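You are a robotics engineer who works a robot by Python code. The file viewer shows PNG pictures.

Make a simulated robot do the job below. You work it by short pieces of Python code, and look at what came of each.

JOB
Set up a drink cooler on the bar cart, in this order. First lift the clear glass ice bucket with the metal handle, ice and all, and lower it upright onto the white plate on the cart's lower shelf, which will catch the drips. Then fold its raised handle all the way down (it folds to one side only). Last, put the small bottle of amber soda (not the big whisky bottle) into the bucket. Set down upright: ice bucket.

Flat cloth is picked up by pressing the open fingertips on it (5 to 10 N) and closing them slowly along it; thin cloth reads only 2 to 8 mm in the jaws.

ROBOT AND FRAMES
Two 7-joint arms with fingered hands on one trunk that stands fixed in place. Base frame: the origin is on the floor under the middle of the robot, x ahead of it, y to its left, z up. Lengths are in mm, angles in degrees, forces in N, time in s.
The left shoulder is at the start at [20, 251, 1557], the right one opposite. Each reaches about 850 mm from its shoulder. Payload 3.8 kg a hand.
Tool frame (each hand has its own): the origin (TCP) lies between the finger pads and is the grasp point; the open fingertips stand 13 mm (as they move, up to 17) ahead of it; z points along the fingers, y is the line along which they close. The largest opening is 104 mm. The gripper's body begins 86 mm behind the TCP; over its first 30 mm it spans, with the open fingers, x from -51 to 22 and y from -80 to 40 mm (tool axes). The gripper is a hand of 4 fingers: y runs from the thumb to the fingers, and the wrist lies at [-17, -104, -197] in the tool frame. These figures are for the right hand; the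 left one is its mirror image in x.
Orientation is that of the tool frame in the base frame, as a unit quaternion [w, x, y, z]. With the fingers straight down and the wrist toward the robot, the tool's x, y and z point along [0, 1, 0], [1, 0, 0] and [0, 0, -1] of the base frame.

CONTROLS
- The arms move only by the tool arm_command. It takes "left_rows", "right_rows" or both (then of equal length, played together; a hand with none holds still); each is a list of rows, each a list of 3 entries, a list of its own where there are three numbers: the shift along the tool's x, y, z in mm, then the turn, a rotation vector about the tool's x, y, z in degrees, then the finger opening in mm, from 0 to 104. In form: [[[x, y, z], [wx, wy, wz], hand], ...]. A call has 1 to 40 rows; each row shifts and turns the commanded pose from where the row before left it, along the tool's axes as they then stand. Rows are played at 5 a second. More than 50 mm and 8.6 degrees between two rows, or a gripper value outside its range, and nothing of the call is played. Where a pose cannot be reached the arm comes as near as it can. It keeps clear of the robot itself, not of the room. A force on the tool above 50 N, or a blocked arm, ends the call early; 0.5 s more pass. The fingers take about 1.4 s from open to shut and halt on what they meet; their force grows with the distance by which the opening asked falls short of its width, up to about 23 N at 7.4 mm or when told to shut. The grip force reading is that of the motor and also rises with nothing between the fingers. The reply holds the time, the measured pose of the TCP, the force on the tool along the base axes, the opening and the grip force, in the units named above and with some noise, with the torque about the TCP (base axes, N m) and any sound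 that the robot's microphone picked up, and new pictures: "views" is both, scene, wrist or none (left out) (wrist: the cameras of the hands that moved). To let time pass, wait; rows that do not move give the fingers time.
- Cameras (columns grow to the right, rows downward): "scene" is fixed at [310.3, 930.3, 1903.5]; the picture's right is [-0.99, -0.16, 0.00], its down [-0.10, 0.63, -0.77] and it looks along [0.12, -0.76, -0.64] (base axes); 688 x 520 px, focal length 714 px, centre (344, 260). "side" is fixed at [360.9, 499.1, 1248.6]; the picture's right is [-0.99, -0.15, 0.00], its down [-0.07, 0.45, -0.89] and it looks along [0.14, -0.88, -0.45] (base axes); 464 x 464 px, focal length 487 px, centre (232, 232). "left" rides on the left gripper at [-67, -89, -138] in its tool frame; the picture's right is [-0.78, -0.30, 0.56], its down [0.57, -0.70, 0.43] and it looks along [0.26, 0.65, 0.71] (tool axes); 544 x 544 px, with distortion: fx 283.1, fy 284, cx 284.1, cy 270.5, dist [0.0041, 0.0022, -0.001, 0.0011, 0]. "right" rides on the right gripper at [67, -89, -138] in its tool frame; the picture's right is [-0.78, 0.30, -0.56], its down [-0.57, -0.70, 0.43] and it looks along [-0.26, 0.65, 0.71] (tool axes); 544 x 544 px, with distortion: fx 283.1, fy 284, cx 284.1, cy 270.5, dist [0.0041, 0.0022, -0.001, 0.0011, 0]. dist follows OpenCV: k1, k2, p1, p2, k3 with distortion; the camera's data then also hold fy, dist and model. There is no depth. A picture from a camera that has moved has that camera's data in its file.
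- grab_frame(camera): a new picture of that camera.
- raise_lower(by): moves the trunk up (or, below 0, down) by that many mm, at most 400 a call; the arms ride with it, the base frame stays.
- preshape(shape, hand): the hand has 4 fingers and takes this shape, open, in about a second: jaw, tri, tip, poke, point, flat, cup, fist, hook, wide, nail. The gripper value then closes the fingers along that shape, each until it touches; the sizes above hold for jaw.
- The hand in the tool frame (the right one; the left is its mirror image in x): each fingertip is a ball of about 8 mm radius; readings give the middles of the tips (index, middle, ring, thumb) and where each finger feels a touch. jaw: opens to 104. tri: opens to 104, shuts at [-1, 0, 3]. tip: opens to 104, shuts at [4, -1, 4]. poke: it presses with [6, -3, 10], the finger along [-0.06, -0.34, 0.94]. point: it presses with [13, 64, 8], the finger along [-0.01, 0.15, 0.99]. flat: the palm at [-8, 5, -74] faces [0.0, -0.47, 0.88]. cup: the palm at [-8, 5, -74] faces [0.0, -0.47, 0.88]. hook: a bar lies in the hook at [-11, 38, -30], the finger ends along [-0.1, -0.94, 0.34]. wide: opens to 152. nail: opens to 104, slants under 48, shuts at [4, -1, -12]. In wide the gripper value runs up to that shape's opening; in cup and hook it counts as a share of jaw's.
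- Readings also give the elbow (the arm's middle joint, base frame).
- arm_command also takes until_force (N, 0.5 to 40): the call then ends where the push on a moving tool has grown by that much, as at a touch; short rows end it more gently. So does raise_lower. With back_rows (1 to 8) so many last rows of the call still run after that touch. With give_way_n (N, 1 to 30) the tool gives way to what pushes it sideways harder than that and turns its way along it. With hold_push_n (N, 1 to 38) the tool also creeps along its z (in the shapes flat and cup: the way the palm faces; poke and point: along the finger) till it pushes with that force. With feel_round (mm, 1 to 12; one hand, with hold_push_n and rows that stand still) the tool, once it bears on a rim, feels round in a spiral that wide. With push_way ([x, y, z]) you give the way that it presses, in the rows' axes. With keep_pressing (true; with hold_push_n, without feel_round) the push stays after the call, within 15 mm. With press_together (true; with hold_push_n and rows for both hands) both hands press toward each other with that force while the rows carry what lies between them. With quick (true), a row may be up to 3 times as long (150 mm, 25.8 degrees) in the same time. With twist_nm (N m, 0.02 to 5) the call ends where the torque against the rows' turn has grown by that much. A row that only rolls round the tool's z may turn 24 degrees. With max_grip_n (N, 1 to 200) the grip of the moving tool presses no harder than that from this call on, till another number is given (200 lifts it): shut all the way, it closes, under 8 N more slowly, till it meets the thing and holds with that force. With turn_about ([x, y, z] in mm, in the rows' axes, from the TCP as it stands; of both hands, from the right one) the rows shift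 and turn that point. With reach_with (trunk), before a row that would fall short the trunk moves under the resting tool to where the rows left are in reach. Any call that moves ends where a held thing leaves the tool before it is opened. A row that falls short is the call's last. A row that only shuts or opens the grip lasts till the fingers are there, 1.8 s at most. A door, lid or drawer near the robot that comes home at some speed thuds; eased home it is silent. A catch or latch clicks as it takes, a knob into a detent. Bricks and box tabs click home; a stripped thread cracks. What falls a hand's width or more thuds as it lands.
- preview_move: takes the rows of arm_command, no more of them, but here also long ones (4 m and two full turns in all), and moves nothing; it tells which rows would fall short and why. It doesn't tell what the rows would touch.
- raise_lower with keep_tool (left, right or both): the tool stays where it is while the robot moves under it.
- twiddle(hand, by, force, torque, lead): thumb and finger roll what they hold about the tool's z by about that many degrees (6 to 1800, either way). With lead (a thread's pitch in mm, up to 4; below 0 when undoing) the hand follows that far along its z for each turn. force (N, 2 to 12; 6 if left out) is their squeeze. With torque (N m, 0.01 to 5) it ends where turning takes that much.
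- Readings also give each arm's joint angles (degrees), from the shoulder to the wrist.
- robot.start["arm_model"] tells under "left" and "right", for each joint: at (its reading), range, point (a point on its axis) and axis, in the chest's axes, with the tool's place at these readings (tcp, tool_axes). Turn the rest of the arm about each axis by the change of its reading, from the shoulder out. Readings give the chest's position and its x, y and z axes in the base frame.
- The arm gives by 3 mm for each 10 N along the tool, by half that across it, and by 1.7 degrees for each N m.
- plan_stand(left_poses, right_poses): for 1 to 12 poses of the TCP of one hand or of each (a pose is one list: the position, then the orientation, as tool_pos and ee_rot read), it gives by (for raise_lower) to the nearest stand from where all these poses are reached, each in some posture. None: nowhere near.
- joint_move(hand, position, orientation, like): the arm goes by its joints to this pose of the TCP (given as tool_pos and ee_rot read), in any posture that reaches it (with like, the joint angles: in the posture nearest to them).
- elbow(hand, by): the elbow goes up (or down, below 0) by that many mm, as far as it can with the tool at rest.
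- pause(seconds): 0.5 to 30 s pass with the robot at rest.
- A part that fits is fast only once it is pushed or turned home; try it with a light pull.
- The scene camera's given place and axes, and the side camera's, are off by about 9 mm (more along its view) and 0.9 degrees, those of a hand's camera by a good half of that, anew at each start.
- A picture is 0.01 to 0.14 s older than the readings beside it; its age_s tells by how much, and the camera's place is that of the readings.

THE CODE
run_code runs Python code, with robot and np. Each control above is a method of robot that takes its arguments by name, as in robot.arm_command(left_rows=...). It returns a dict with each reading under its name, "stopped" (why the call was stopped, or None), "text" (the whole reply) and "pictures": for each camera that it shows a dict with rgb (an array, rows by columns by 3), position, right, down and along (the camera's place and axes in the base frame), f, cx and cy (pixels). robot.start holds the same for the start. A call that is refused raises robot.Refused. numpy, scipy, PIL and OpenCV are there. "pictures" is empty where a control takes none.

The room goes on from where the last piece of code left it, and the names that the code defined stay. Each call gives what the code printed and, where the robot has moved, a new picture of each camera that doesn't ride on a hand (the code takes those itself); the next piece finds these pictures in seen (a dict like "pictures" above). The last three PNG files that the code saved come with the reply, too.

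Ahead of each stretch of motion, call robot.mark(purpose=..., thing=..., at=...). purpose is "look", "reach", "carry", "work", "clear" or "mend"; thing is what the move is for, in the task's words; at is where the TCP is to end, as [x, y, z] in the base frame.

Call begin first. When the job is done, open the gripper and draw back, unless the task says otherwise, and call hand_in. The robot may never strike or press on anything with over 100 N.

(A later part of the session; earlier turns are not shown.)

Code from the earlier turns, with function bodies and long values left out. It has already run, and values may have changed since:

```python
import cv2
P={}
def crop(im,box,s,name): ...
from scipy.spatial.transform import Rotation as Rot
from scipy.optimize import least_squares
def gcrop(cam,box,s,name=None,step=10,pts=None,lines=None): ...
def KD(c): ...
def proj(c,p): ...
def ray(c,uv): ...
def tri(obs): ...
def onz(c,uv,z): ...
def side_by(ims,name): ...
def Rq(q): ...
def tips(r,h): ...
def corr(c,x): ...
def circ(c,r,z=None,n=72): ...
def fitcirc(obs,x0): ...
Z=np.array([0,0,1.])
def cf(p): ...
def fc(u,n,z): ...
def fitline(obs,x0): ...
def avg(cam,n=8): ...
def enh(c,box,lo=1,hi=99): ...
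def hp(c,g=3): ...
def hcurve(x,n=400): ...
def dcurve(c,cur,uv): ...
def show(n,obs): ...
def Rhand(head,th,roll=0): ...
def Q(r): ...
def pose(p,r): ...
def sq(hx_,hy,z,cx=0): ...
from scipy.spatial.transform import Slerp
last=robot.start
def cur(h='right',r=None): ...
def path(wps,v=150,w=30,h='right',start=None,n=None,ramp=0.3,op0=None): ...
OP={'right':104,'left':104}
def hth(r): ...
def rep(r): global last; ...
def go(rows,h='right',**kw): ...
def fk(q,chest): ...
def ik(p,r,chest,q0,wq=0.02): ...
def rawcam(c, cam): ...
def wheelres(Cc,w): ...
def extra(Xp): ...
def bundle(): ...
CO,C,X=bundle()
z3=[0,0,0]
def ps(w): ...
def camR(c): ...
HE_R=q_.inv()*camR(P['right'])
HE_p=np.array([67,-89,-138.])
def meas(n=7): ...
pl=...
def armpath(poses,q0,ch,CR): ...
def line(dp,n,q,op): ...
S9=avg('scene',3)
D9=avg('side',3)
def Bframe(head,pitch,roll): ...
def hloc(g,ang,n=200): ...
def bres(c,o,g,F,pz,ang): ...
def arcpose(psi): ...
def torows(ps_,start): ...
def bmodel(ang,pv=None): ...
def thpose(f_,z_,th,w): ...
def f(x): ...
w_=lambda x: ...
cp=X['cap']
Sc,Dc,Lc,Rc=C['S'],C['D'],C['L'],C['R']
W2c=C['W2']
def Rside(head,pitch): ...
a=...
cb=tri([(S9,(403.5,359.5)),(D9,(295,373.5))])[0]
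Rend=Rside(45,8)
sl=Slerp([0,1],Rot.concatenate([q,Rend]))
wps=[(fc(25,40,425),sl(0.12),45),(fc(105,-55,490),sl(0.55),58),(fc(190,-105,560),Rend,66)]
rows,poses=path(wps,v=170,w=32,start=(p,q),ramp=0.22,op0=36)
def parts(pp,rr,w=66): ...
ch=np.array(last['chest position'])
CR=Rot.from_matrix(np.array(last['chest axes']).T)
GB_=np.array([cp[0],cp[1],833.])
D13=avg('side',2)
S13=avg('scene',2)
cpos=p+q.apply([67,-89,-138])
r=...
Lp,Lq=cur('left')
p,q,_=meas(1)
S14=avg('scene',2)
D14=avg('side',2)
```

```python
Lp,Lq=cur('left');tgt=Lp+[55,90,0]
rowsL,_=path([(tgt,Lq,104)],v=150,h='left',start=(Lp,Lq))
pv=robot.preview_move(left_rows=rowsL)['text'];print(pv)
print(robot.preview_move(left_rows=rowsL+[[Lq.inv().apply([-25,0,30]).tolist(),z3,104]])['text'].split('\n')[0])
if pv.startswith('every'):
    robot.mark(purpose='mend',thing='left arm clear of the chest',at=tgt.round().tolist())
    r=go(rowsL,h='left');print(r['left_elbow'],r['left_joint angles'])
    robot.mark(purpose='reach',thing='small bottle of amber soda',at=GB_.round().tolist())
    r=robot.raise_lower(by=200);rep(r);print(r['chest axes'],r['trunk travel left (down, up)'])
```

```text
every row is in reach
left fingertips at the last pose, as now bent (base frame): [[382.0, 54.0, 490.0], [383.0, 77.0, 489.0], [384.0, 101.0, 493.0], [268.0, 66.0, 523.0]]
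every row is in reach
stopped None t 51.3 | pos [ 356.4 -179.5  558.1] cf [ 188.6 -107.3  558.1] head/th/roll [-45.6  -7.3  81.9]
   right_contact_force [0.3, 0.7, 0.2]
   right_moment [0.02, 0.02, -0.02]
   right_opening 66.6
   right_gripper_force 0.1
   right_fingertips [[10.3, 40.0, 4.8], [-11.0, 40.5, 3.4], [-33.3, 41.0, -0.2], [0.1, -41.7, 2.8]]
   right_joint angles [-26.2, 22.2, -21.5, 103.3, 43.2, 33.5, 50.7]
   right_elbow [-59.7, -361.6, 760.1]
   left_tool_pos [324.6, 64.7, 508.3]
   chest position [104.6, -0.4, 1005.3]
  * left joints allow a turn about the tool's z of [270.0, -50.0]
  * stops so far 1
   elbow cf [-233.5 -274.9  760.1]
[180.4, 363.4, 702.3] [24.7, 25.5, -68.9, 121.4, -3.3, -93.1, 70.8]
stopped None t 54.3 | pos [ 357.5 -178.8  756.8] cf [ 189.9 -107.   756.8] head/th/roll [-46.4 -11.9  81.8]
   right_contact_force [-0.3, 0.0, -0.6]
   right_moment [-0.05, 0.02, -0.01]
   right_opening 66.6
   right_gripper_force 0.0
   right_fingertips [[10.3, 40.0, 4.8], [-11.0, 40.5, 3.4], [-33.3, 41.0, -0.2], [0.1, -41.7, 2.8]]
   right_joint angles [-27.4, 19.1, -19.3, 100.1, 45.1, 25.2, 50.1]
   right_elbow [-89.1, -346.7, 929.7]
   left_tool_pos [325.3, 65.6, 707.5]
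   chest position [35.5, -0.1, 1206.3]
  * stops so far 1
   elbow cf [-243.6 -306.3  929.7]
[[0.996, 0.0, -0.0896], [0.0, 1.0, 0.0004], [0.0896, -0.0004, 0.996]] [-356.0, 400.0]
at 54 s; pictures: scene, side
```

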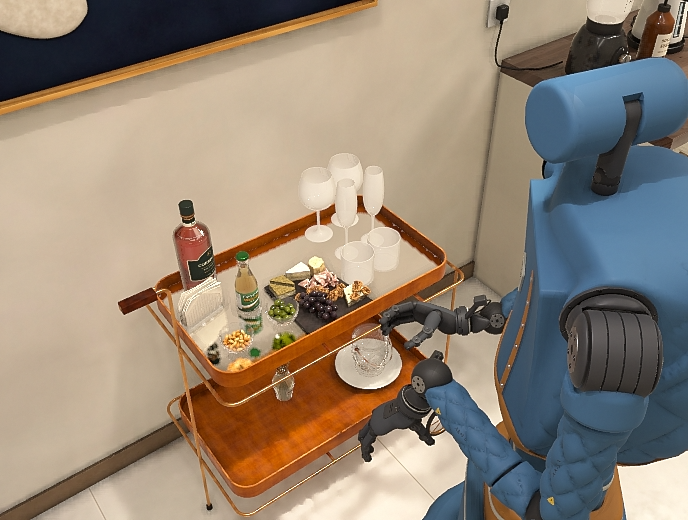

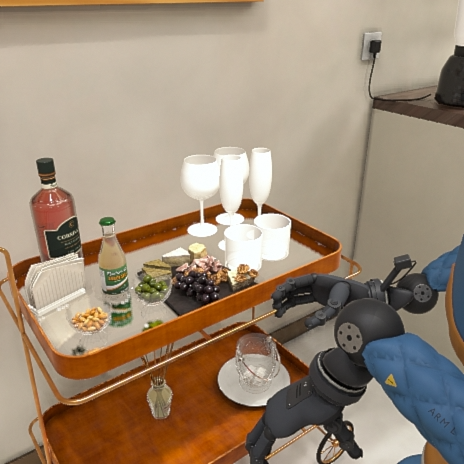

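```python
Rb=Rside(10,10);zb=Rb.apply([0,0,1])
p,q,_=meas(1)
wps=[(fc(212,-72,818),Rside(40,8),66),(fc(255,60,847),Rside(26,9),66),(fc(295,155,847),Rside(14,10),62),(GB_-55*zb,Rb,60)]
rows,poses=path(wps,v=160,w=30,start=(p,q),ramp=0.25,op0=66)
pv=robot.preview_move(right_rows=rows)['text'];print(len(rows),pv)
for pp,rr in poses[::2]+poses[-1:]: print(parts(pp,rr))
print(robot.preview_move(right_rows=rows+[[[0,0,55],z3,60]])['text'].split('\n')[0])
if pv.startswith('every'):
    r=go(rows);r15=last
    W15=avg('right',4);D15=avg('side',3);S15=avg('scene',3)
    ML=[circ(cp,15.5,849),circ(cp,12.5,841),circ(cp,12.5,822),circ(cp,17.5,802),circ(cp,26,760)]
    gcrop(W15,(0,0,544,544),2,'a.png',step=0,lines=ML)
    gcrop(hp(W15,1.4),(190,250,340,430),6,'b.png')
```

```text
16 every row is in reach
right fingertips at the last pose, as now bent (base frame): [[680.0, -331.0, 854.0], [676.0, -332.0, 833.0], [669.0, -334.0, 812.0], [663.0, -251.0, 844.0]]
fing[194, -66, 765] ring[184, -66, 721] thumb[192, -148, 756] knuck[129, -52, 765] cam[62, -195, 843] wrist[-9, -210, 768]
fing[197, -61, 778] ring[187, -62, 734] thumb[196, -144, 769] knuck[132, -48, 777] cam[66, -193, 855] wrist[-4, -209, 781]
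fing[210, -38, 822] ring[200, -38, 778] thumb[214, -120, 812] knuck[144, -28, 821] cam[88, -177, 898] wrist[19, -198, 823]
fing[226, 8, 843] ring[216, 6, 799] thumb[237, -73, 833] knuck[160, 11, 842] cam[117, -143, 919] wrist[50, -169, 844]
fing[239, 70, 855] ring[228, 67, 811] thumb[259, -10, 845] knuck[173, 66, 854] cam[148, -91, 932] wrist[84, -125, 858]
fing[254, 128, 856] ring[244, 124, 812] thumb[283, 52, 846] knuck[189, 116, 857] cam[184, -42, 936] wrist[123, -84, 862]
fing[273, 184, 856] ring[263, 178, 812] thumb[312, 111, 846] knuck[210, 163, 857] cam[226, 6, 937] wrist[170, -43, 864]
fing[300, 222, 853] ring[291, 215, 810] thumb[344, 153, 844] knuck[239, 197, 854] cam[267, 41, 934] wrist[215, -12, 862]
fing[308, 230, 852] ring[298, 224, 808] thumb[353, 162, 842] knuck[247, 204, 853] cam[277, 49, 932] wrist[226, -5, 860]
fing[308, 230, 852] ring[298, 224, 808] thumb[353, 162, 842] knuck[247, 204, 853] cam[277, 49, 932] wrist[226, -5, 860]
every row is in reach
stopped None t 58.4 | pos [ 665.7 -292.5  846.8] cf [325.8 192.1 846.8] head/th/roll [-79.5   0.6  80.3]
   right_contact_force [-0.4, -0.1, -0.3]
   right_moment [0.05, 0.02, 0.03]
   right_opening 62.4
   right_gripper_force 0.0
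   right_fingertips [[10.0, 38.4, 3.8], [-11.3, 38.8, 4.4], [-33.3, 39.2, 0.1], [-0.3, -39.2, 3.1]]
   right_joint angles [21.4, 12.6, -22.9, 76.3, 115.5, 45.6, -9.3]
   right_elbow [166.6, -309.8, 908.2]
   left_tool_pos [325.9, 67.5, 708.8]
   chest position [36.8, 0.2, 1205.6]
  * right joints allow a turn about the tool's z of [50.0, -250.0]
  * stops so far 1
   elbow cf [ -37.5 -150.5  908.2]
at 58 s; pictures: scene, side, a.png, b.png
```

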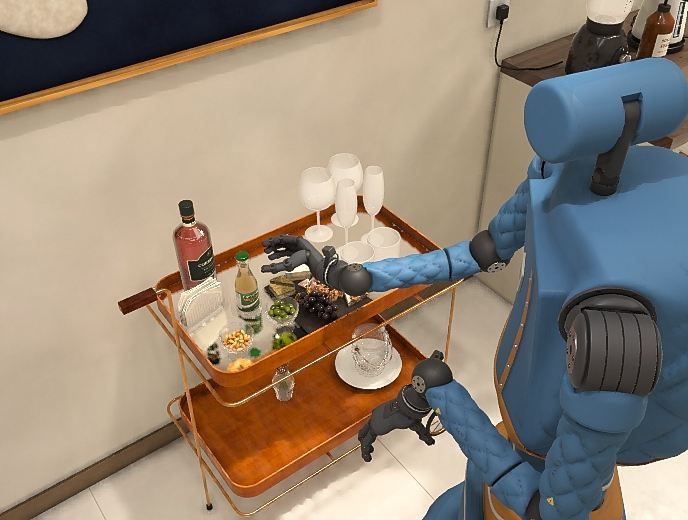

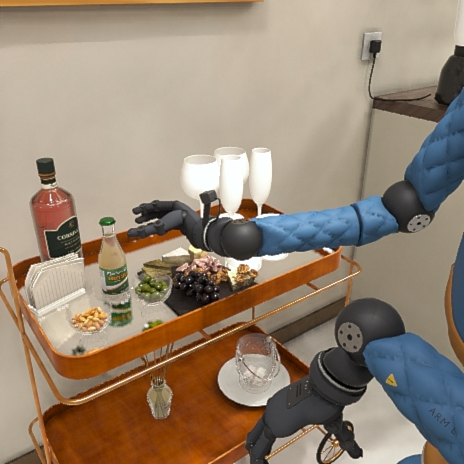

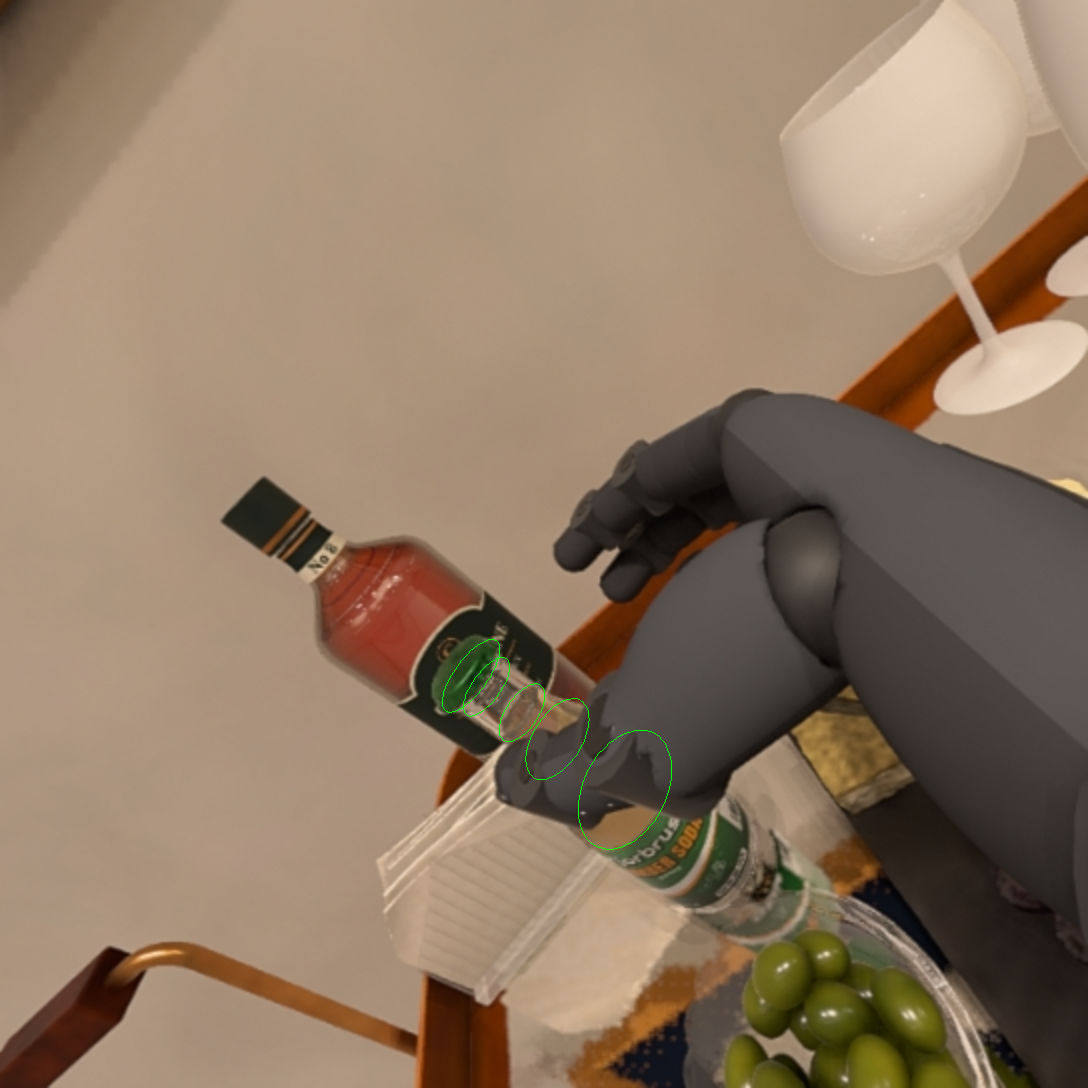

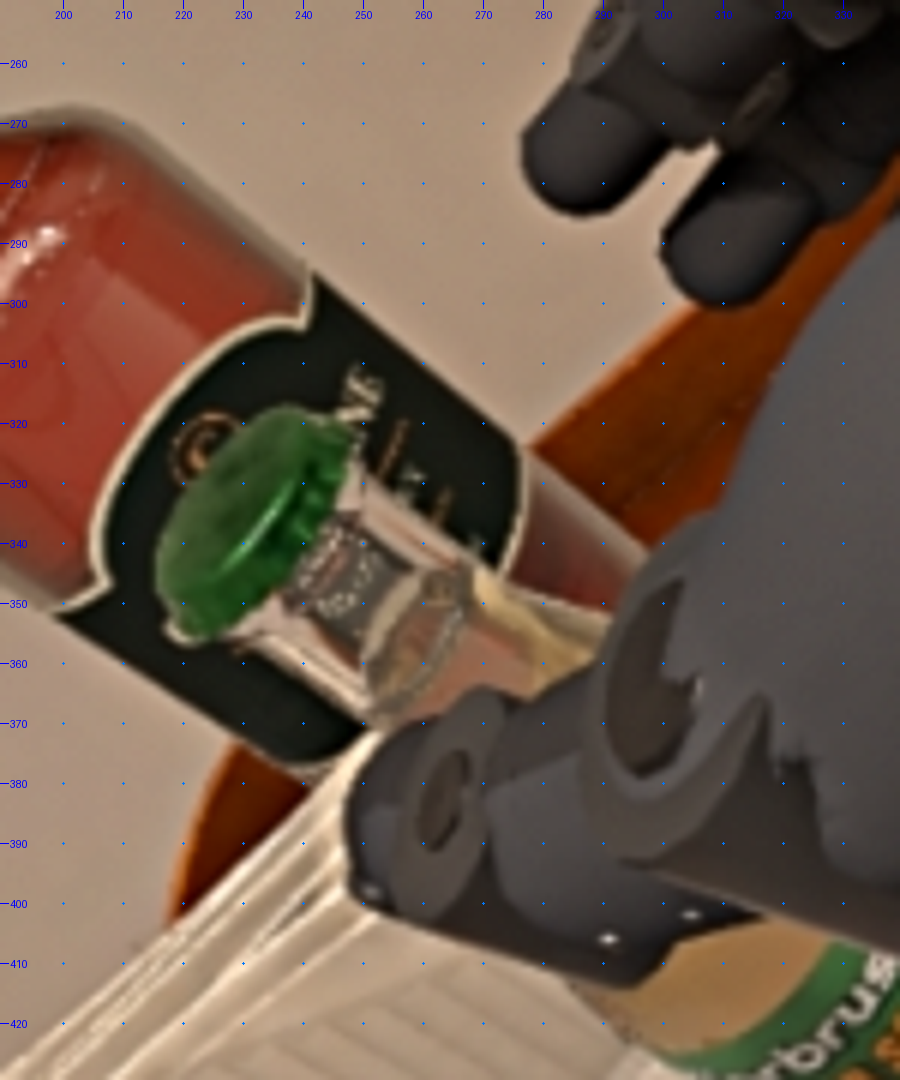

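```python
import re,json
def cmdpose():
    p,q,_=meas(1);t=robot.preview_move(right_rows=[[z3,z3,OP['right']]])['text']
    T_=np.array(json.loads(re.search(r'(\[\[.*\]\])',t).group(1)))
    return (T_-q.apply(np.array(last['right_fingertips']))).mean(0),p,q
pc_,p,q=cmdpose();print('cmd',pc_.round(1),'meas',p.round(1),'aim',(GB_-55*zb).round(1),np.degrees((q.inv()*Rb).as_rotvec()).round(2))
cp2,e=tri([(W15,(228.5,333.5)),(W2c,(70.5,341.5)),(Dc,(106.7,219.5)),(Rc,(259.7,144.3)),(Lc,(391.5,117.2))]);print(cp2,e)
print(tri([(W15,(228.5,333.5)),(W2c,(70.5,341.5))]))
```

```text
cmd [ 667.  -292.5  844.8] meas [ 667.3 -292.1  847.3] aim [ 667.7 -292.6  842.6] [-0.27 -0.18  0.11]
[ 721.  -283.3  853.7] [[1.8, -0.3], [0.6, 0.2], [0.2, 0.3], [0.2, -0.8], [-0.4, 0.1]]
(array([ 717.3, -281.5,  856.3]), [[0.2, -0.2], [-0.2, -0.1]])
at 58 s; pictures: scene, side
```

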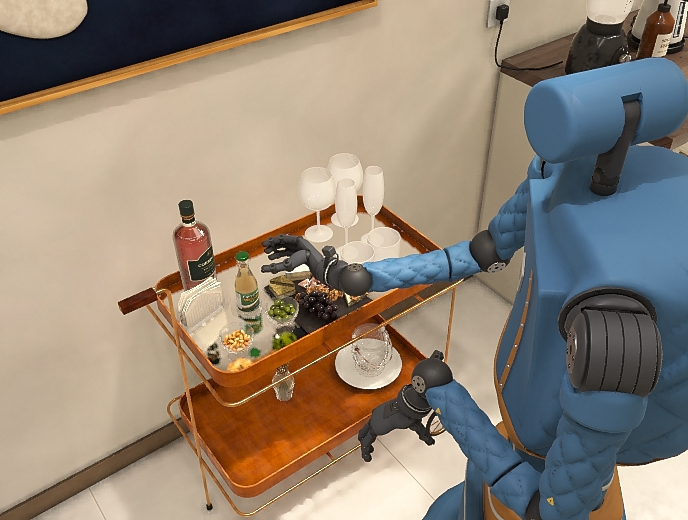

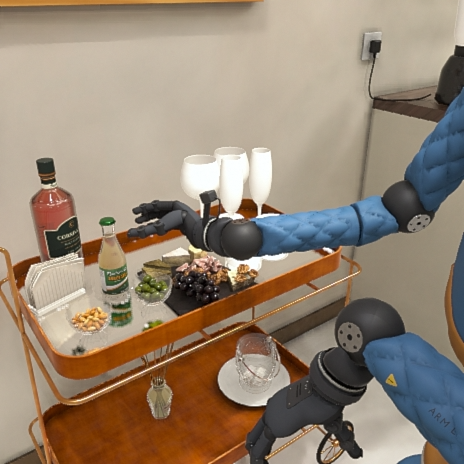

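```python
GT=np.array([720,-283,833.])-0.5*zb
rows,_=path([(GT,Rb,46)],v=65,start=((pc_+p)/2,q),op0=60)
r=go(rows);p,q,_=meas(1);print(p.round(1),'axis in tool',q.inv().apply(np.array([720,-283,p[2]])-p).round(1),'below top',855-p[2])
W16=avg('right',2)
ok=np.linalg.norm(p-GT)<4
if ok:
    r=go([[z3,z3,w] for w in (38,32,26,20,10,0,0)]);p,q,_=meas(1);print(p.round(1))
W17=avg('right',3);D17=avg('side',3)
side_by([gcrop(W16,(200,240,400,440),3,step=0),gcrop(W17,(200,240,400,440),3,step=0)],'a.png')
gcrop(D17,(70,170,230,320),6,'b.png',step=0,lines=ML)
```

```text
stopped None t 60.1 | pos [ 718.3 -283.9  832. ] cf [368.9 223.4 832. ] head/th/roll [-79.7   1.6  80.3]
   right_contact_force [0.6, 0.2, -0.1]
   right_moment [0.02, 0.0, 0.0]
   right_opening 46.1
   right_gripper_force 0.0
   right_fingertips [[9.8, 30.5, 3.9], [-11.0, 30.6, 4.4], [-31.0, 30.9, -0.6], [-0.4, -31.3, 2.6]]
   right_joint angles [32.8, 7.9, -24.5, 56.0, 107.9, 42.6, 1.3]
   right_elbow [224.5, -281.2, 932.6]
   left_tool_pos [325.9, 67.4, 708.8]
   chest position [37.0, 0.3, 1205.6]
  * right joints allow a turn about the tool's z of [60.0, -50.0]
  * stops so far 1
   elbow cf [  23.5 -129.5  932.6]
[ 719.  -282.8  833.2] axis in tool [0.2 0.4 0.9] below top 21.81724479507443
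stopped None t 62.3 | pos [ 718.5 -284.   832.5] cf [369.  223.6 832.5] head/th/roll [-79.7   1.6  80.3]
   right_contact_force [-0.3, 0.7, -0.4]
   right_moment [-0.02, 0.0, -0.01]
   right_opening 23.1
   right_gripper_force 22.8
   right_fingertips [[7.8, 18.0, 2.3], [-11.4, 19.2, 3.2], [-30.3, 20.4, 0.7], [-0.5, -17.2, 2.2]]
   right_joint angles [32.8, 7.9, -24.5, 56.1, 108.0, 42.6, 1.1]
   right_elbow [224.5, -281.2, 932.6]
   left_tool_pos [325.9, 67.6, 708.8]
   chest position [36.9, 0.4, 1205.6]
  * left_mean force [-0.05, 0.12, -0.09]
  * right_mean force [-0.09, 0.19, 0.44]
  * right_touch [[8.0, 12.8, 3.0], [-11.5, 13.7, 4.0], [-33.2, 16.2, 2.5], [-0.8, -11.5, 3.5]]
  * right joints allow a turn about the tool's z of [60.0, -50.0]
  * stops so far 1
   elbow cf [  23.5 -129.5  932.6]
[ 719.2 -282.9  833.7]
at 62 s; pictures: scene, side, a.png, b.png
```

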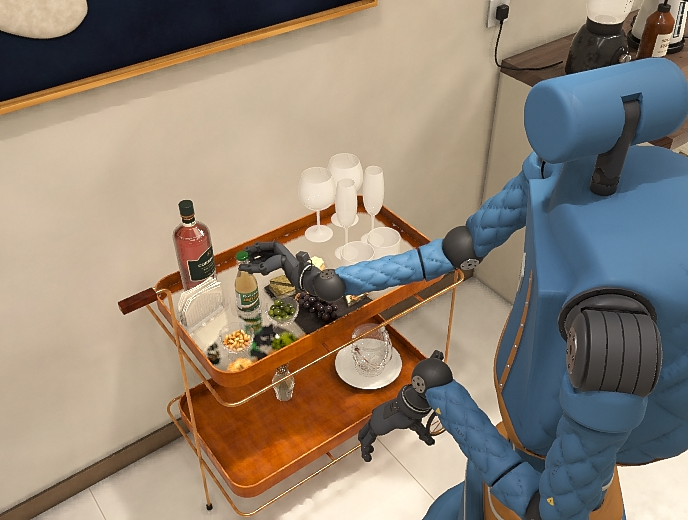

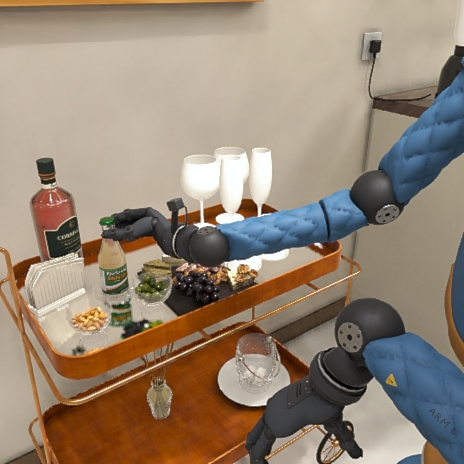

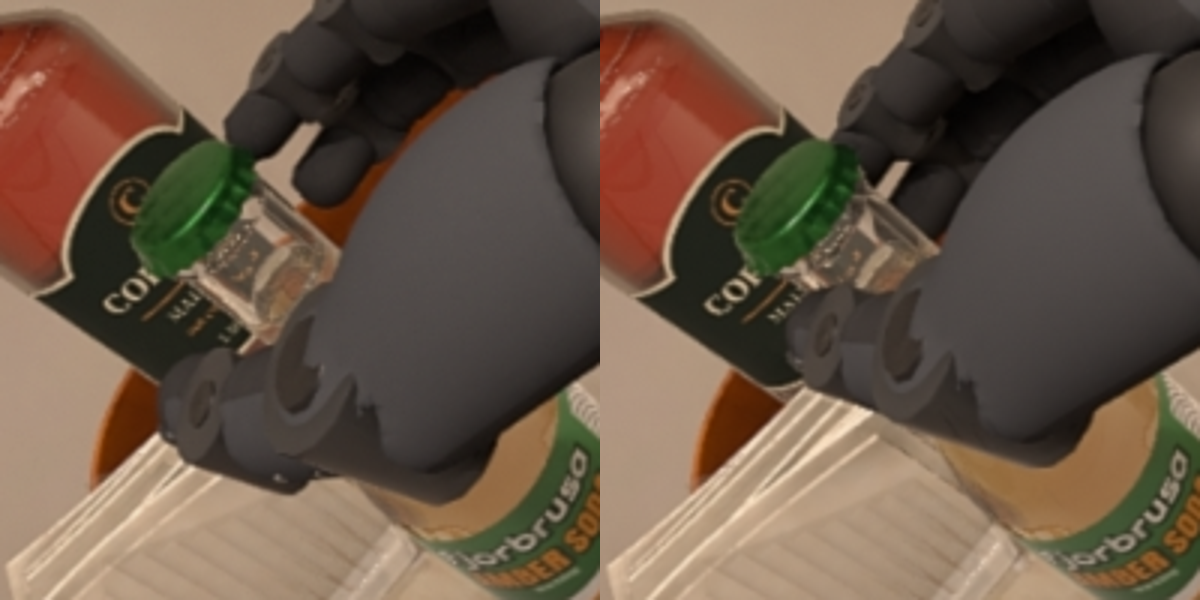

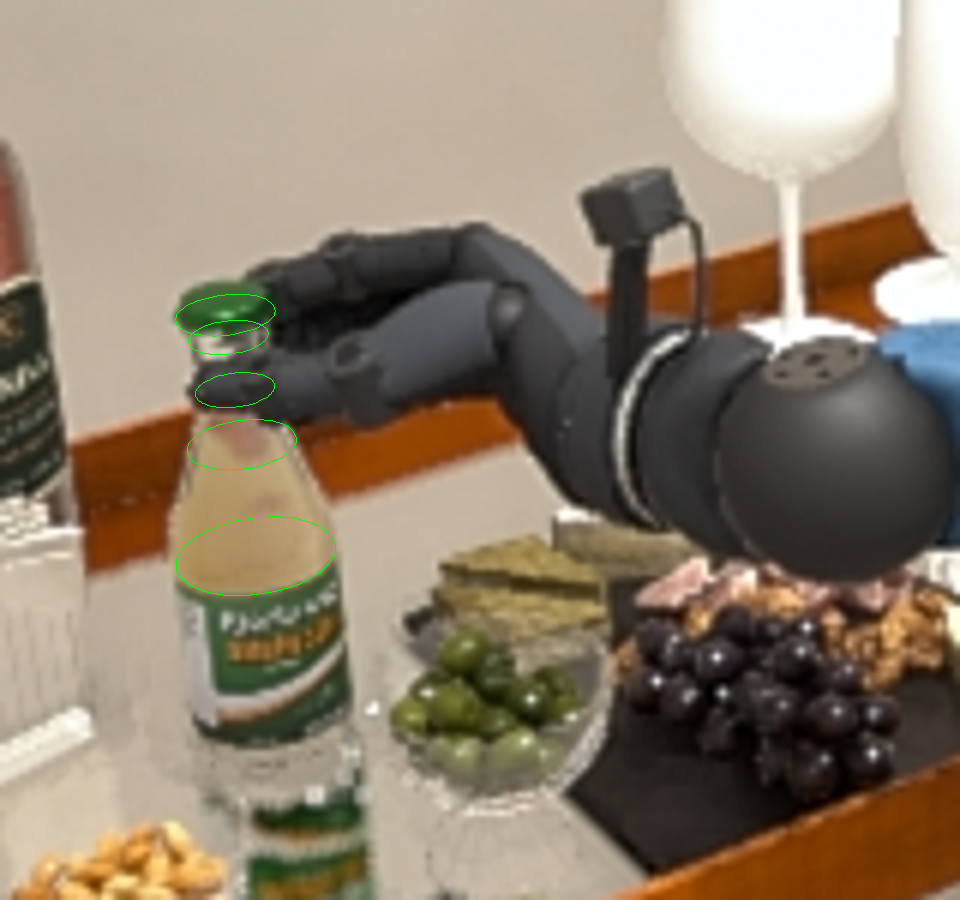

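```python
robot.mark(purpose='carry',thing='small bottle of amber soda',at=[447,-507,455])
p,q,_=meas(1);PG,QG=p.copy(),q
rows,_=path([(p+[0,0,30],q,0)],v=45,start=(p,q),op0=0)
r=go(rows+[[z3,z3,0]]*2);p,q,_=meas(1);print(p.round(1))
W18=avg('right',3);D18=avg('side',3)
side_by([gcrop(W17,(200,240,460,500),2.5,step=0),gcrop(W18,(200,240,460,500),2.5,step=0)],'a.png')
gcrop(D18,(70,170,230,320),5,'b.png',step=0,lines=[m+(p-PG) for m in ML])
```

```text
stopped None t 63.8 | pos [ 720.2 -284.6  862.3] cf [369.8 225.2 862.3] head/th/roll [-80.9  -3.3  80.2]
   right_contact_force [0.1, -0.7, -3.1]
   right_moment [0.01, 0.02, -0.02]
   right_opening 23.0
   right_gripper_force 23.2
   right_fingertips [[7.8, 18.0, 2.3], [-11.4, 19.2, 3.2], [-31.1, 21.1, 0.4], [-0.5, -17.2, 2.2]]
   right_joint angles [31.2, 8.3, -21.9, 64.1, 114.0, 43.2, -8.8]
   right_elbow [218.2, -284.5, 927.9]
   left_tool_pos [326.0, 67.5, 708.7]
   chest position [36.9, -0.5, 1206.0]
  * left_mean force [-0.41, -0.23, -0.37]
  * right_mean force [-0.44, -0.2, -2.99]
  * right_touch [[6.8, 13.0, 3.4], [-11.3, 13.8, 3.6], [-31.7, 15.8, 2.5], [0.5, -11.7, 2.9]]
  * right joints allow a turn about the tool's z of [70.0, -90.0]
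  * stops so far 1
   elbow cf [  16.7 -131.6  927.9]
[ 720.7 -285.3  862. ]
at 64 s; pictures: scene, side, a.png, b.png
```

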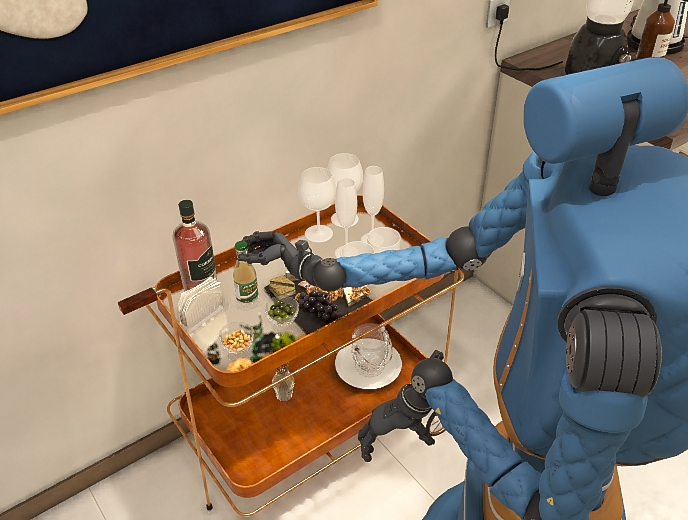

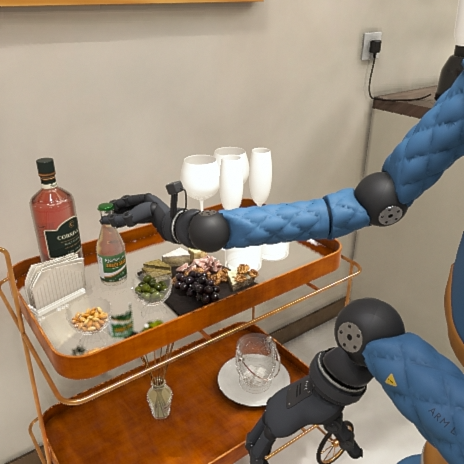

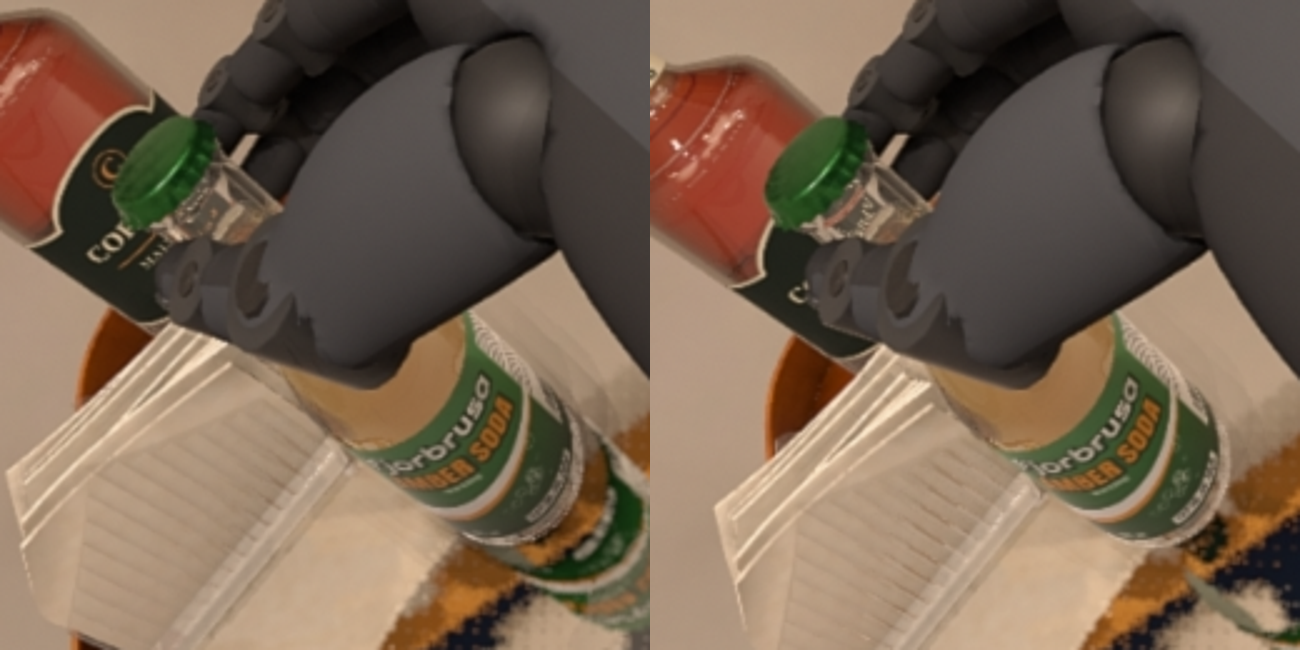

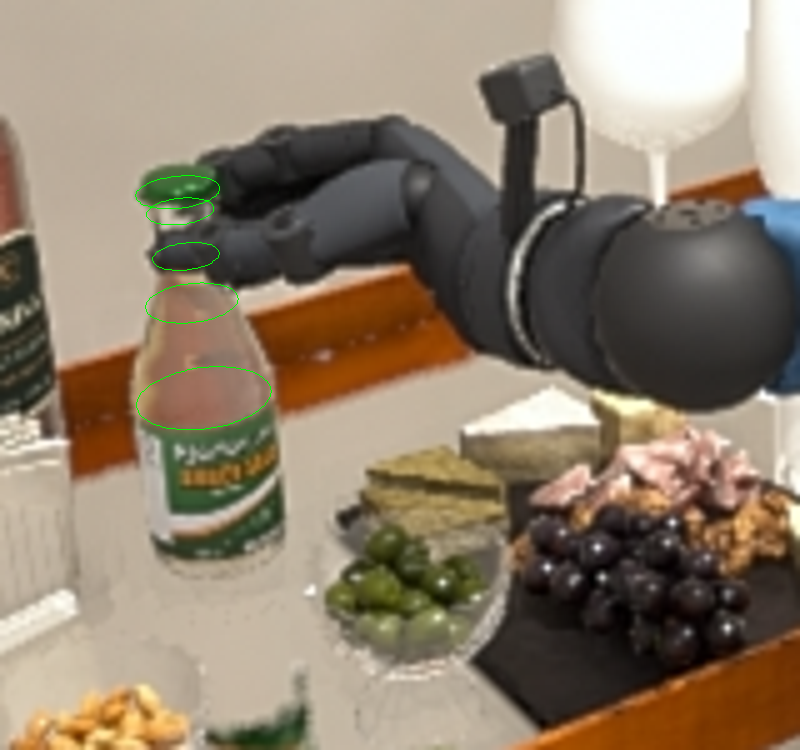

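```python
pc_,p,q=cmdpose()
wps=[(fc(362,218,920),Rside(11,10),0),(fc(290,140,932),Rside(20,10),0),(fc(245,10,915),Rside(34,10),0),(fc(210,-80,880),Rside(43,10),0),(fc(190,-102,800),Rside(45,10),0)]
rows,poses=path(wps,v=150,w=28,start=(pc_,q),ramp=0.22,op0=0)
pv=robot.preview_move(right_rows=rows)['text'];print(len(rows),pv)
BB=QG.inv().apply(np.array([720.5,-283,686])-PG);BAX=QG.inv().apply([0,0,1.]);print('bottle base in tool',BB.round(1),BAX.round(3))
for pp,rr in poses[::2]+poses[-1:]: print('base',cf(pp+rr.apply(BB)),parts(pp,rr,23))
if pv.startswith('every'):
    r=go(rows)
    if r['stopped'] is None and r['right_opening']>20:
        r=robot.raise_lower(by=-235);rep(r);print(r['chest axes'],r['trunk travel left (down, up)'])
        W19=avg('right',3);D19=avg('side',3)
        side_by([gcrop(W18,(200,240,460,500),2.5,step=0),gcrop(W19,(200,240,460,500),2.5,step=0)],'a.png')
```

```text
22 every row is in reach
right fingertips at the last pose, as now bent (base frame): [[377.0, -192.0, 807.0], [375.0, -195.0, 788.0], [372.0, -201.0, 769.0], [351.0, -169.0, 799.0]]
bottle base in tool [-145.2    0.3   27. ] [ 0.985 -0.    -0.174]
base [371.  225.3 715.1] fing[363, 244, 872] ring[354, 237, 828] thumb[384, 210, 862] knuck[290, 235, 873] cam[320, 80, 953] wrist[270, 25, 880]
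base [370.6 225.3 726. ] fing[363, 244, 883] ring[353, 237, 839] thumb[383, 210, 873] knuck[290, 235, 884] cam[320, 80, 964] wrist[270, 25, 891]
base [365.1 221.1 767.5] fing[358, 239, 924] ring[348, 233, 881] thumb[378, 206, 915] knuck[284, 232, 926] cam[312, 76, 1005] wrist[261, 23, 933]
base [339.  193.7 780.3] fing[333, 212, 937] ring[323, 206, 894] thumb[351, 178, 927] knuck[259, 209, 938] cam[278, 52, 1018] wrist[224, 1, 945]
base [294.  144.2 784.3] fing[290, 163, 941] ring[279, 158, 898] thumb[304, 127, 932] knuck[216, 167, 942] cam[220, 9, 1022] wrist[161, -36, 949]
base [268.3  95.6 781.1] fing[266, 115, 938] ring[255, 111, 894] thumb[277, 78, 928] knuck[193, 126, 939] cam[181, -31, 1019] wrist[118, -70, 946]
base [254.4  38.4 772.6] fing[254, 58, 929] ring[242, 55, 886] thumb[261, 20, 920] knuck[182, 77, 931] cam[154, -79, 1010] wrist[88, -111, 938]
base [236.8 -17.1 761.1] fing[238, 2, 918] ring[227, 1, 874] thumb[241, -36, 908] knuck[169, 28, 919] cam[126, -124, 999] wrist[56, -150, 926]
base [217.2 -70.2 740.8] fing[220, -51, 898] ring[209, -52, 854] thumb[220, -90, 888] knuck[154, -19, 899] cam[97, -166, 978] wrist[25, -186, 906]
base [199.8 -92.6 703.8] fing[204, -73, 861] ring[192, -74, 817] thumb[202, -112, 851] knuck[138, -39, 862] cam[76, -184, 941] wrist[3, -200, 869]
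base [ 192.2 -100.8  662.2] fing[196, -82, 819] ring[185, -82, 775] thumb[194, -121, 809] knuck[131, -46, 820] cam[67, -191, 900] wrist[-6, -206, 827]
base [ 191.3 -101.7  652.3] fing[196, -82, 809] ring[184, -82, 766] thumb[193, -122, 800] knuck[131, -47, 810] cam[66, -192, 890] wrist[-6, -207, 818]
base [ 191.3 -101.7  652.3] fing[196, -82, 809] ring[184, -82, 766] thumb[193, -122, 800] knuck[131, -47, 810] cam[66, -192, 890] wrist[-6, -207, 818]
stopped None t 68.5 | pos [ 359.9 -181.4  799.4] cf [ 189.7 -103.5  799.4] head/th/roll [-45.1  -0.5  80. ]
   right_contact_force [0.2, -0.7, -3.3]
   right_moment [-0.03, 0.01, -0.02]
   right_opening 22.6
   right_gripper_force 23.4
   right_fingertips [[7.8, 18.0, 2.3], [-11.4, 19.2, 3.2], [-31.1, 20.0, 0.7], [-0.5, -17.2, 2.2]]
   right_joint angles [-27.2, 28.8, -25.8, 111.5, 77.3, 28.8, 21.4]
   right_elbow [-80.2, -396.4, 947.3]
   left_tool_pos [326.0, 67.2, 708.8]
   chest position [35.0, -1.0, 1206.3]
  * right_touch [[8.2, 14.4, 3.3], [-11.4, 14.2, 4.3], [-31.7, 15.1, 2.5], [0.2, -10.0, 2.9]]
  * right joints allow a turn about the tool's z of [10.0, -230.0]
  * stops so far 1
   elbow cf [-272.7 -265.   947.3]
stopped None t 71.9 | pos [ 360.3 -182.3  565.1] cf [ 189.3 -102.5  565.1] head/th/roll [-46.   -5.   80.1]
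   right_contact_force [0.2, 1.2, -2.9]
   right_moment [-0.03, -0.03, 0.01]
   right_opening 22.0
   right_gripper_force 22.9
   right_fingertips [[7.6, 18.1, 3.9], [-11.4, 19.2, 3.2], [-31.0, 19.7, 1.2], [-0.5, -17.2, 2.2]]
   right_joint angles [-29.5, 26.5, -21.8, 115.5, 56.8, 31.7, 35.7]
   right_elbow [-60.4, -386.9, 749.8]
   left_tool_pos [326.1, 66.8, 474.0]
   chest position [120.6, -0.0, 971.2]
  * right_touch [[8.3, 14.0, 2.9], [-10.9, 13.9, 3.7], [-32.2, 15.6, 4.3], [-0.6, -10.6, 3.0]]
  * stops so far 1
   elbow cf [-252.  -257.6  749.8]
[[0.9488, 0.0002, -0.3159], [0.0, 1.0, 0.0007], [0.3159, -0.0006, 0.9488]] [-121.0, 635.0]
at 72 s; pictures: scene, side, a.png
```

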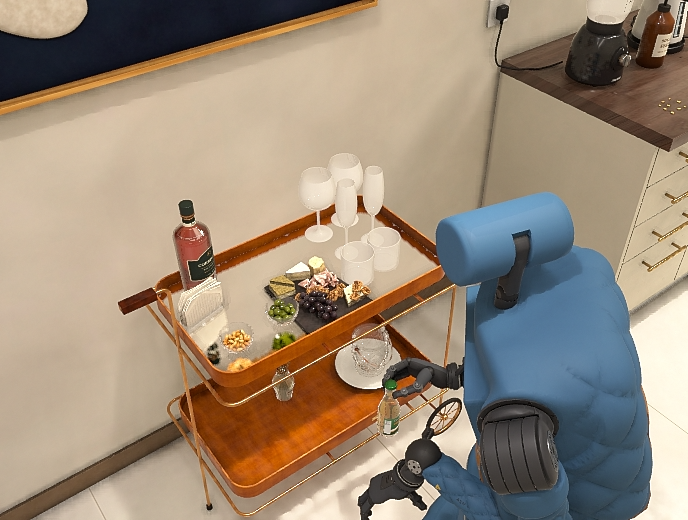

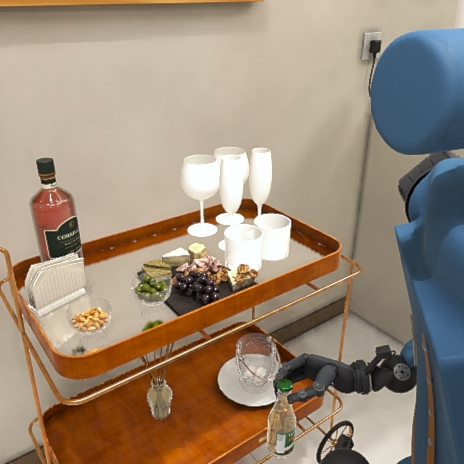

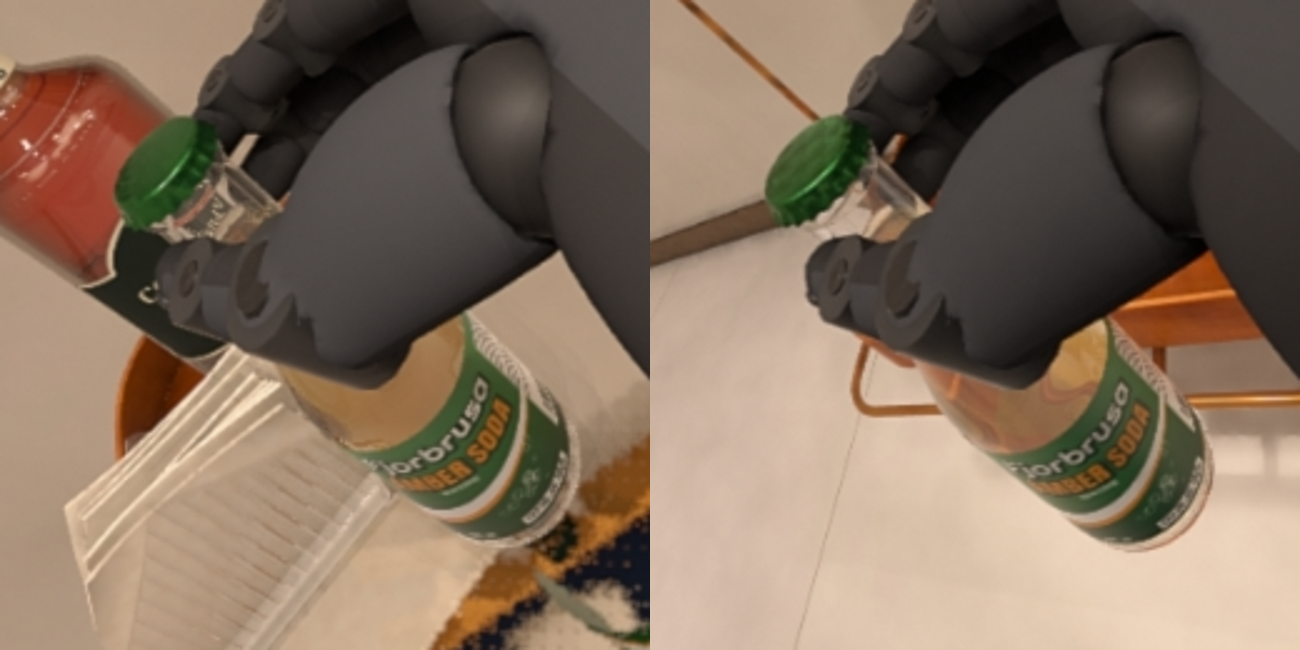

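```python
def toolcam():
    d=dict(P['right']);B=HE_R.as_matrix();d['position']=HE_p.copy();d['right'],d['down'],d['along']=B.T;return corr(d,CO['right'])
TC=toolcam()
def bottle_shift(Wn):
    g0=cv2.cvtColor(W17['rgb'],cv2.COLOR_RGB2GRAY);g1=cv2.cvtColor(Wn['rgb'],cv2.COLOR_RGB2GRAY)
    f0=[(362,430),(375,420),(388,402),(370,438),(395,412),(398,440),(385,445),(410,432),(412,446),(421,428),(258,306),(268,315)]
    pts=[];uv=[]
    for u,v in f0:
        k=9;t=g0[v-k:v+k+1,u-k:u+k+1];m=cv2.matchTemplate(g1[v-k-30:v+k+31,u-k-30:u+k+31],t,cv2.TM_CCOEFF_NORMED);_,sc,_,l=cv2.minMaxLoc(m)
        if sc<0.7: continue
        d=ray(TC,(u,v));o=TC['position']-BB
        if v>350:
            dd=d-(d@BAX)*BAX;oo=o-(o@BAX)*BAX;a=dd@dd;b=2*dd@oo;c=oo@oo-26**2;disc=b*b-4*a*c
            if disc<0: continue
            t_=(-b-np.sqrt(disc))/2/a
        else: t_=(168-o@BAX)/(d@BAX)
        pts.append(TC['position']+d*t_);uv.append((u+l[0]-30,v+l[1]-30))
    pts=np.array(pts);uv=np.array(uv,float)
    def f(x): 
        Pn=Rot.from_rotvec(np.radians(x[:3])).apply(pts)+x[3:];return np.r_[np.ravel([proj(TC,a) for a in Pn]-uv),x[3:]/1.0,x[0]/3]
    s=least_squares(f,np.zeros(6),loss='soft_l1');Rs=Rot.from_rotvec(np.radians(s.x[:3]))
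    print('n',len(pts),'shift',s.x.round(1),'res',np.abs(s.fun).max().round(1));return Rs.apply(BB)+s.x[3:],Rs.apply(BAX)
BB1,BAX1=bottle_shift(W19);print(BB1.round(1),BAX1.round(3))
BC=np.array([447,-507,0.])
def bpose(basepos,head,pitch,bb=None):
    Rr=Rside(head,pitch);return np.array(basepos,float)-Rr.apply(BB1 if bb is None else bb),Rr,0
pc_,p,q=cmdpose()
wps=[bpose(fc(125,-20,418),32,6),bpose(fc(62,90,419),12,1),bpose(BC+[0,0,420],-3,-2)]
rows,poses=path(wps,v=120,w=22,start=(pc_,q),ramp=0.25,op0=0)
down=[bpose(BC+[0,0,z],-3,pt) for z,pt in((395,-1),(365,3),(335,8),(310,10),(285,10))]
print(len(rows),robot.preview_move(right_rows=rows+torows(down,poses[-1]))['text'])
for pp,rr in poses[::3]+poses[-1:]+[d[:2] for d in down]:
    print('base',cf(pp+rr.apply(BB1)),'tilt',np.degrees(np.arccos(rr.apply(BAX1)[2])).round(),'tcp',cf(pp),'camtop',cf(pp+rr.apply([73,-103,-154])+[0,0,15]))
ch=np.array(last['chest position']);CR=Rot.from_matrix(np.array(last['chest axes']).T)
armpath(poses[::4]+poses[-1:]+[d[:2] for d in down],last['right_joint angles'],ch,CR)
```

```text
n 10 shift [ 1.1  2.4  0.8 -0.   0.1  0. ] res 1.3
[-143.9   -2.1   33.1] [ 0.976  0.017 -0.216]
19 every row is in reach
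right fingertips at the last pose, as now bent (base frame): [[444.0, -527.0, 439.0], [440.0, -528.0, 421.0], [435.0, -528.0, 402.0], [443.0, -492.0, 432.0]]
base [ 197.5 -104.2  417.2] tilt 3.0 tcp [ 190.1 -101.9  564.7] camtop [  52.  -205.8  678.6]
base [184.7 -90.5 417.3] tilt 3.0 tcp [175.5 -88.5 564.7] camtop [  39.6 -196.6  677.1]
base [143.7 -43.  417.7] tilt 5.0 tcp [128.5 -43.2 564.6] camtop [   3.5 -168.2  671.3]
base [102.8  12.6 418.3] tilt 8.0 tcp [ 81.4   7.3 564.4] camtop [ -24.4 -138.7  663.9]
base [ 68.2  78.1 418.9] tilt 11.0 tcp [ 41.9  64.7 563.6] camtop [ -34.6 -102.2  655.5]
base [ 35.7 146.7 419.6] tilt 13.0 tcp [  8.2 124.5 563. ] camtop [-37.3 -56.1 648.6]
base [ 20.  186.2 420. ] tilt 14.0 tcp [ -6.9 159.3 562.7] camtop [-34.7 -25.9 645.4]
base [ 19.5 187.5 420. ] tilt 14.0 tcp [ -7.4 160.5 562.7] camtop [-34.6 -24.9 645.3]
base [ 19.5 187.5 395. ] tilt 13.0 tcp [ -5.8 162.3 538.3] camtop [-32.1 -22.1 623.6]
base [ 19.5 187.5 365. ] tilt 9.0 tcp [  1.  169.9 510.5] camtop [-21.9 -10.6 606.4]
base [ 19.5 187.5 335. ] tilt 5.0 tcp [  9.5 179.4 482.1] camtop [ -8.3   4.6 590.9]
base [ 19.5 187.5 310. ] tilt 3.0 tcp [ 12.9 183.2 457.5] camtop [ -2.7  10.9 571.1]
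base [ 19.5 187.5 285. ] tilt 3.0 tcp [ 12.9 183.2 432.5] camtop [ -2.7  10.9 546.1]
[ 190.1 -101.9  564.7] [-45.6  -2.7  79.9] q [-29.  27. -22. 115.  57.  32.  36.] 0.0 elb [-249.4 -258.2  748.4] wr [  -5.6 -207.8  582.7] rail 226
[161.4 -75.1 564.7] [-49.5  -4.4  81.2] q [-31.  29. -19. 114.  58.  36.  41.] 0.0 elb [-259.7 -248.2  758.2] wr [ -27.3 -193.5  578.2] rail 214
[ 96.2 -10.5 564.6] [-60.1   2.2  84.6] q [-33.  31. -12. 110.  61.  45.  49.] 0.0 elb [-269.7 -244.   769.9] wr [ -65.9 -164.   566.2] rail 192
[ 41.9  64.7 563.6] [-76.5 -21.6  88.5] q [-30.  26.  -4. 104.  68.  48.  51.] 0.0 elb [-253.7 -254.3  752.4] wr [ -72.2 -126.7  551.9] rail 171
[  0.2 142.2 562.9] [ 89.6 163.3  88.5] q [-22.  23.   3.  98.  77.  49.  47.] 0.0 elb [-224.3 -246.   722.2] wr [-63.6 -70.5 541.1] rail 140
[ -7.4 160.5 562.7] [  87. -180.   88.] q [-20.  22.   4.  96.  79.  48.  46.] 0.0 elb [-215.4 -241.   714.2] wr [-59.8 -55.2 539.1] rail 133
[ -5.8 162.3 538.3] [ 87. 180.  89.] q [-17.  22.   2.  91.  77.  49.  49.] 0.0 elb [-206.1 -233.   706.3] wr [-58.3 -53.6 518.2] rail 144
[  1.  169.9 510.5] [-93.   0.  87.] q [-14.  22.   1.  86.  78.  47.  46.] 0.0 elb [-194.1 -225.4  697.5] wr [-52.3 -46.8 504. ] rail 147
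[  9.5 179.4 482.1] [-93.  -0.  82.] q [-11.  21.   1.  82.  80.  44.  42.] 0.0 elb [-180.3 -217.4  688.5] wr [-43.6 -37.1 492.9] rail 147
[ 12.9 183.2 457.5] [-93.  -0.  80.] q [-7. 21. -1. 76. 79. 44. 43.] 0.0 elb [-167.9 -207.5  681.4] wr [-39.9 -32.9 475.1] rail 151
[ 12.9 183.2 432.5] [-93.  -0.  80.] q [-3. 21. -4. 68. 75. 47. 50.] 0.0 elb [-153.6 -194.2  674.8] wr [-39.9 -32.9 450.1] rail 156
at 72 s; pictures: scene, side
```

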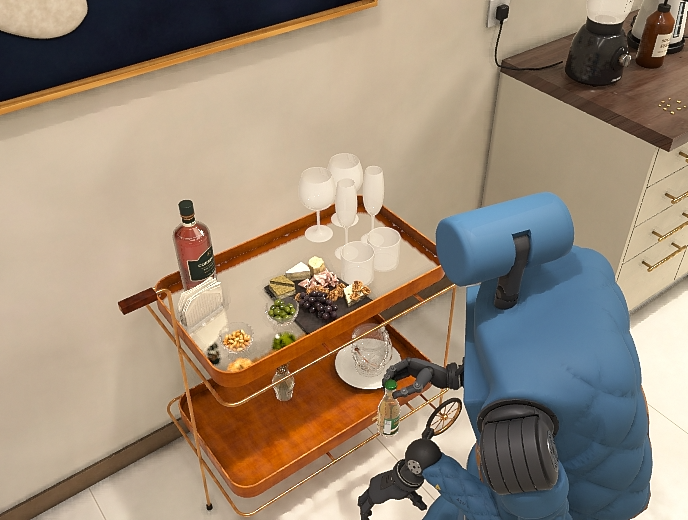

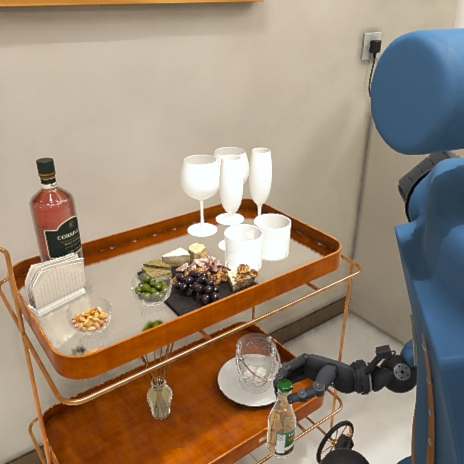

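```python
r=go(rows);p,q,_=meas(1)
W20=avg('right',3);D20=avg('side',4);S20=avg('scene',4)
BB2,BAX2=bottle_shift(W20);bs=p+q.apply(BB2);print('base',bs.round(1),'tilt',np.degrees(np.arccos(q.apply(BAX2)[2])).round(1))
def bcirc(p,q,bb,bax,h,r_):
    a=q.apply(bax);e1=np.cross(a,[1,0,0]);e1/=np.linalg.norm(e1);e2=np.cross(a,e1);t=np.linspace(0,2*np.pi,60)
    return p+q.apply(bb)+h*a+r_*(np.outer(np.cos(t),e1)+np.outer(np.sin(t),e2))
ML2=[circ(BC,51.4,401),bcirc(p,q,BB2,BAX2,0,26),circ(pl[0],101.5)]
side_by([gcrop(W20,(280,300,544,544),3,step=0,lines=ML2),gcrop(D20,(215,270,355,410),5,step=0,lines=ML2)],'a.png')
gcrop(hp(W20,1.6),(340,370,544,544),6,'b.png')
```

```text
stopped None t 76.0 | pos [ 408.8 -508.   562.5] cf [ -8.1 161.  562.5] head/th/roll [  90.9 -118.6   88. ]
   right_contact_force [0.1, 0.6, -3.0]
   right_moment [0.0, 0.06, 0.02]
   right_opening 22.2
   right_gripper_force 23.3
   right_fingertips [[7.6, 18.1, 3.9], [-11.4, 19.2, 3.2], [-31.0, 19.7, 1.2], [-0.5, -17.2, 2.2]]
   right_joint angles [-20.4, 21.9, 4.8, 97.2, 78.7, 48.2, 46.0]
   right_elbow [-27.9, -374.4, 713.8]
   left_tool_pos [325.1, 66.2, 474.6]
   chest position [121.2, -1.1, 970.8]
  * right_touch [[7.9, 13.7, 3.2], [-11.0, 13.4, 5.0], [-32.3, 14.8, 3.8], [0.2, -11.7, 3.0]]
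  * right joints allow a turn about the tool's z of [220.0, -360.0]
  * stops so far 1
   elbow cf [-220.3 -243.3  713.8]
n 8 shift [-0.6  1.4  1.2 -0.   0.1 -0.1] res 26.9
base [ 443.3 -506.4  419.9] tilt 13.5
at 76 s; pictures: scene, side, a.png, b.png
```

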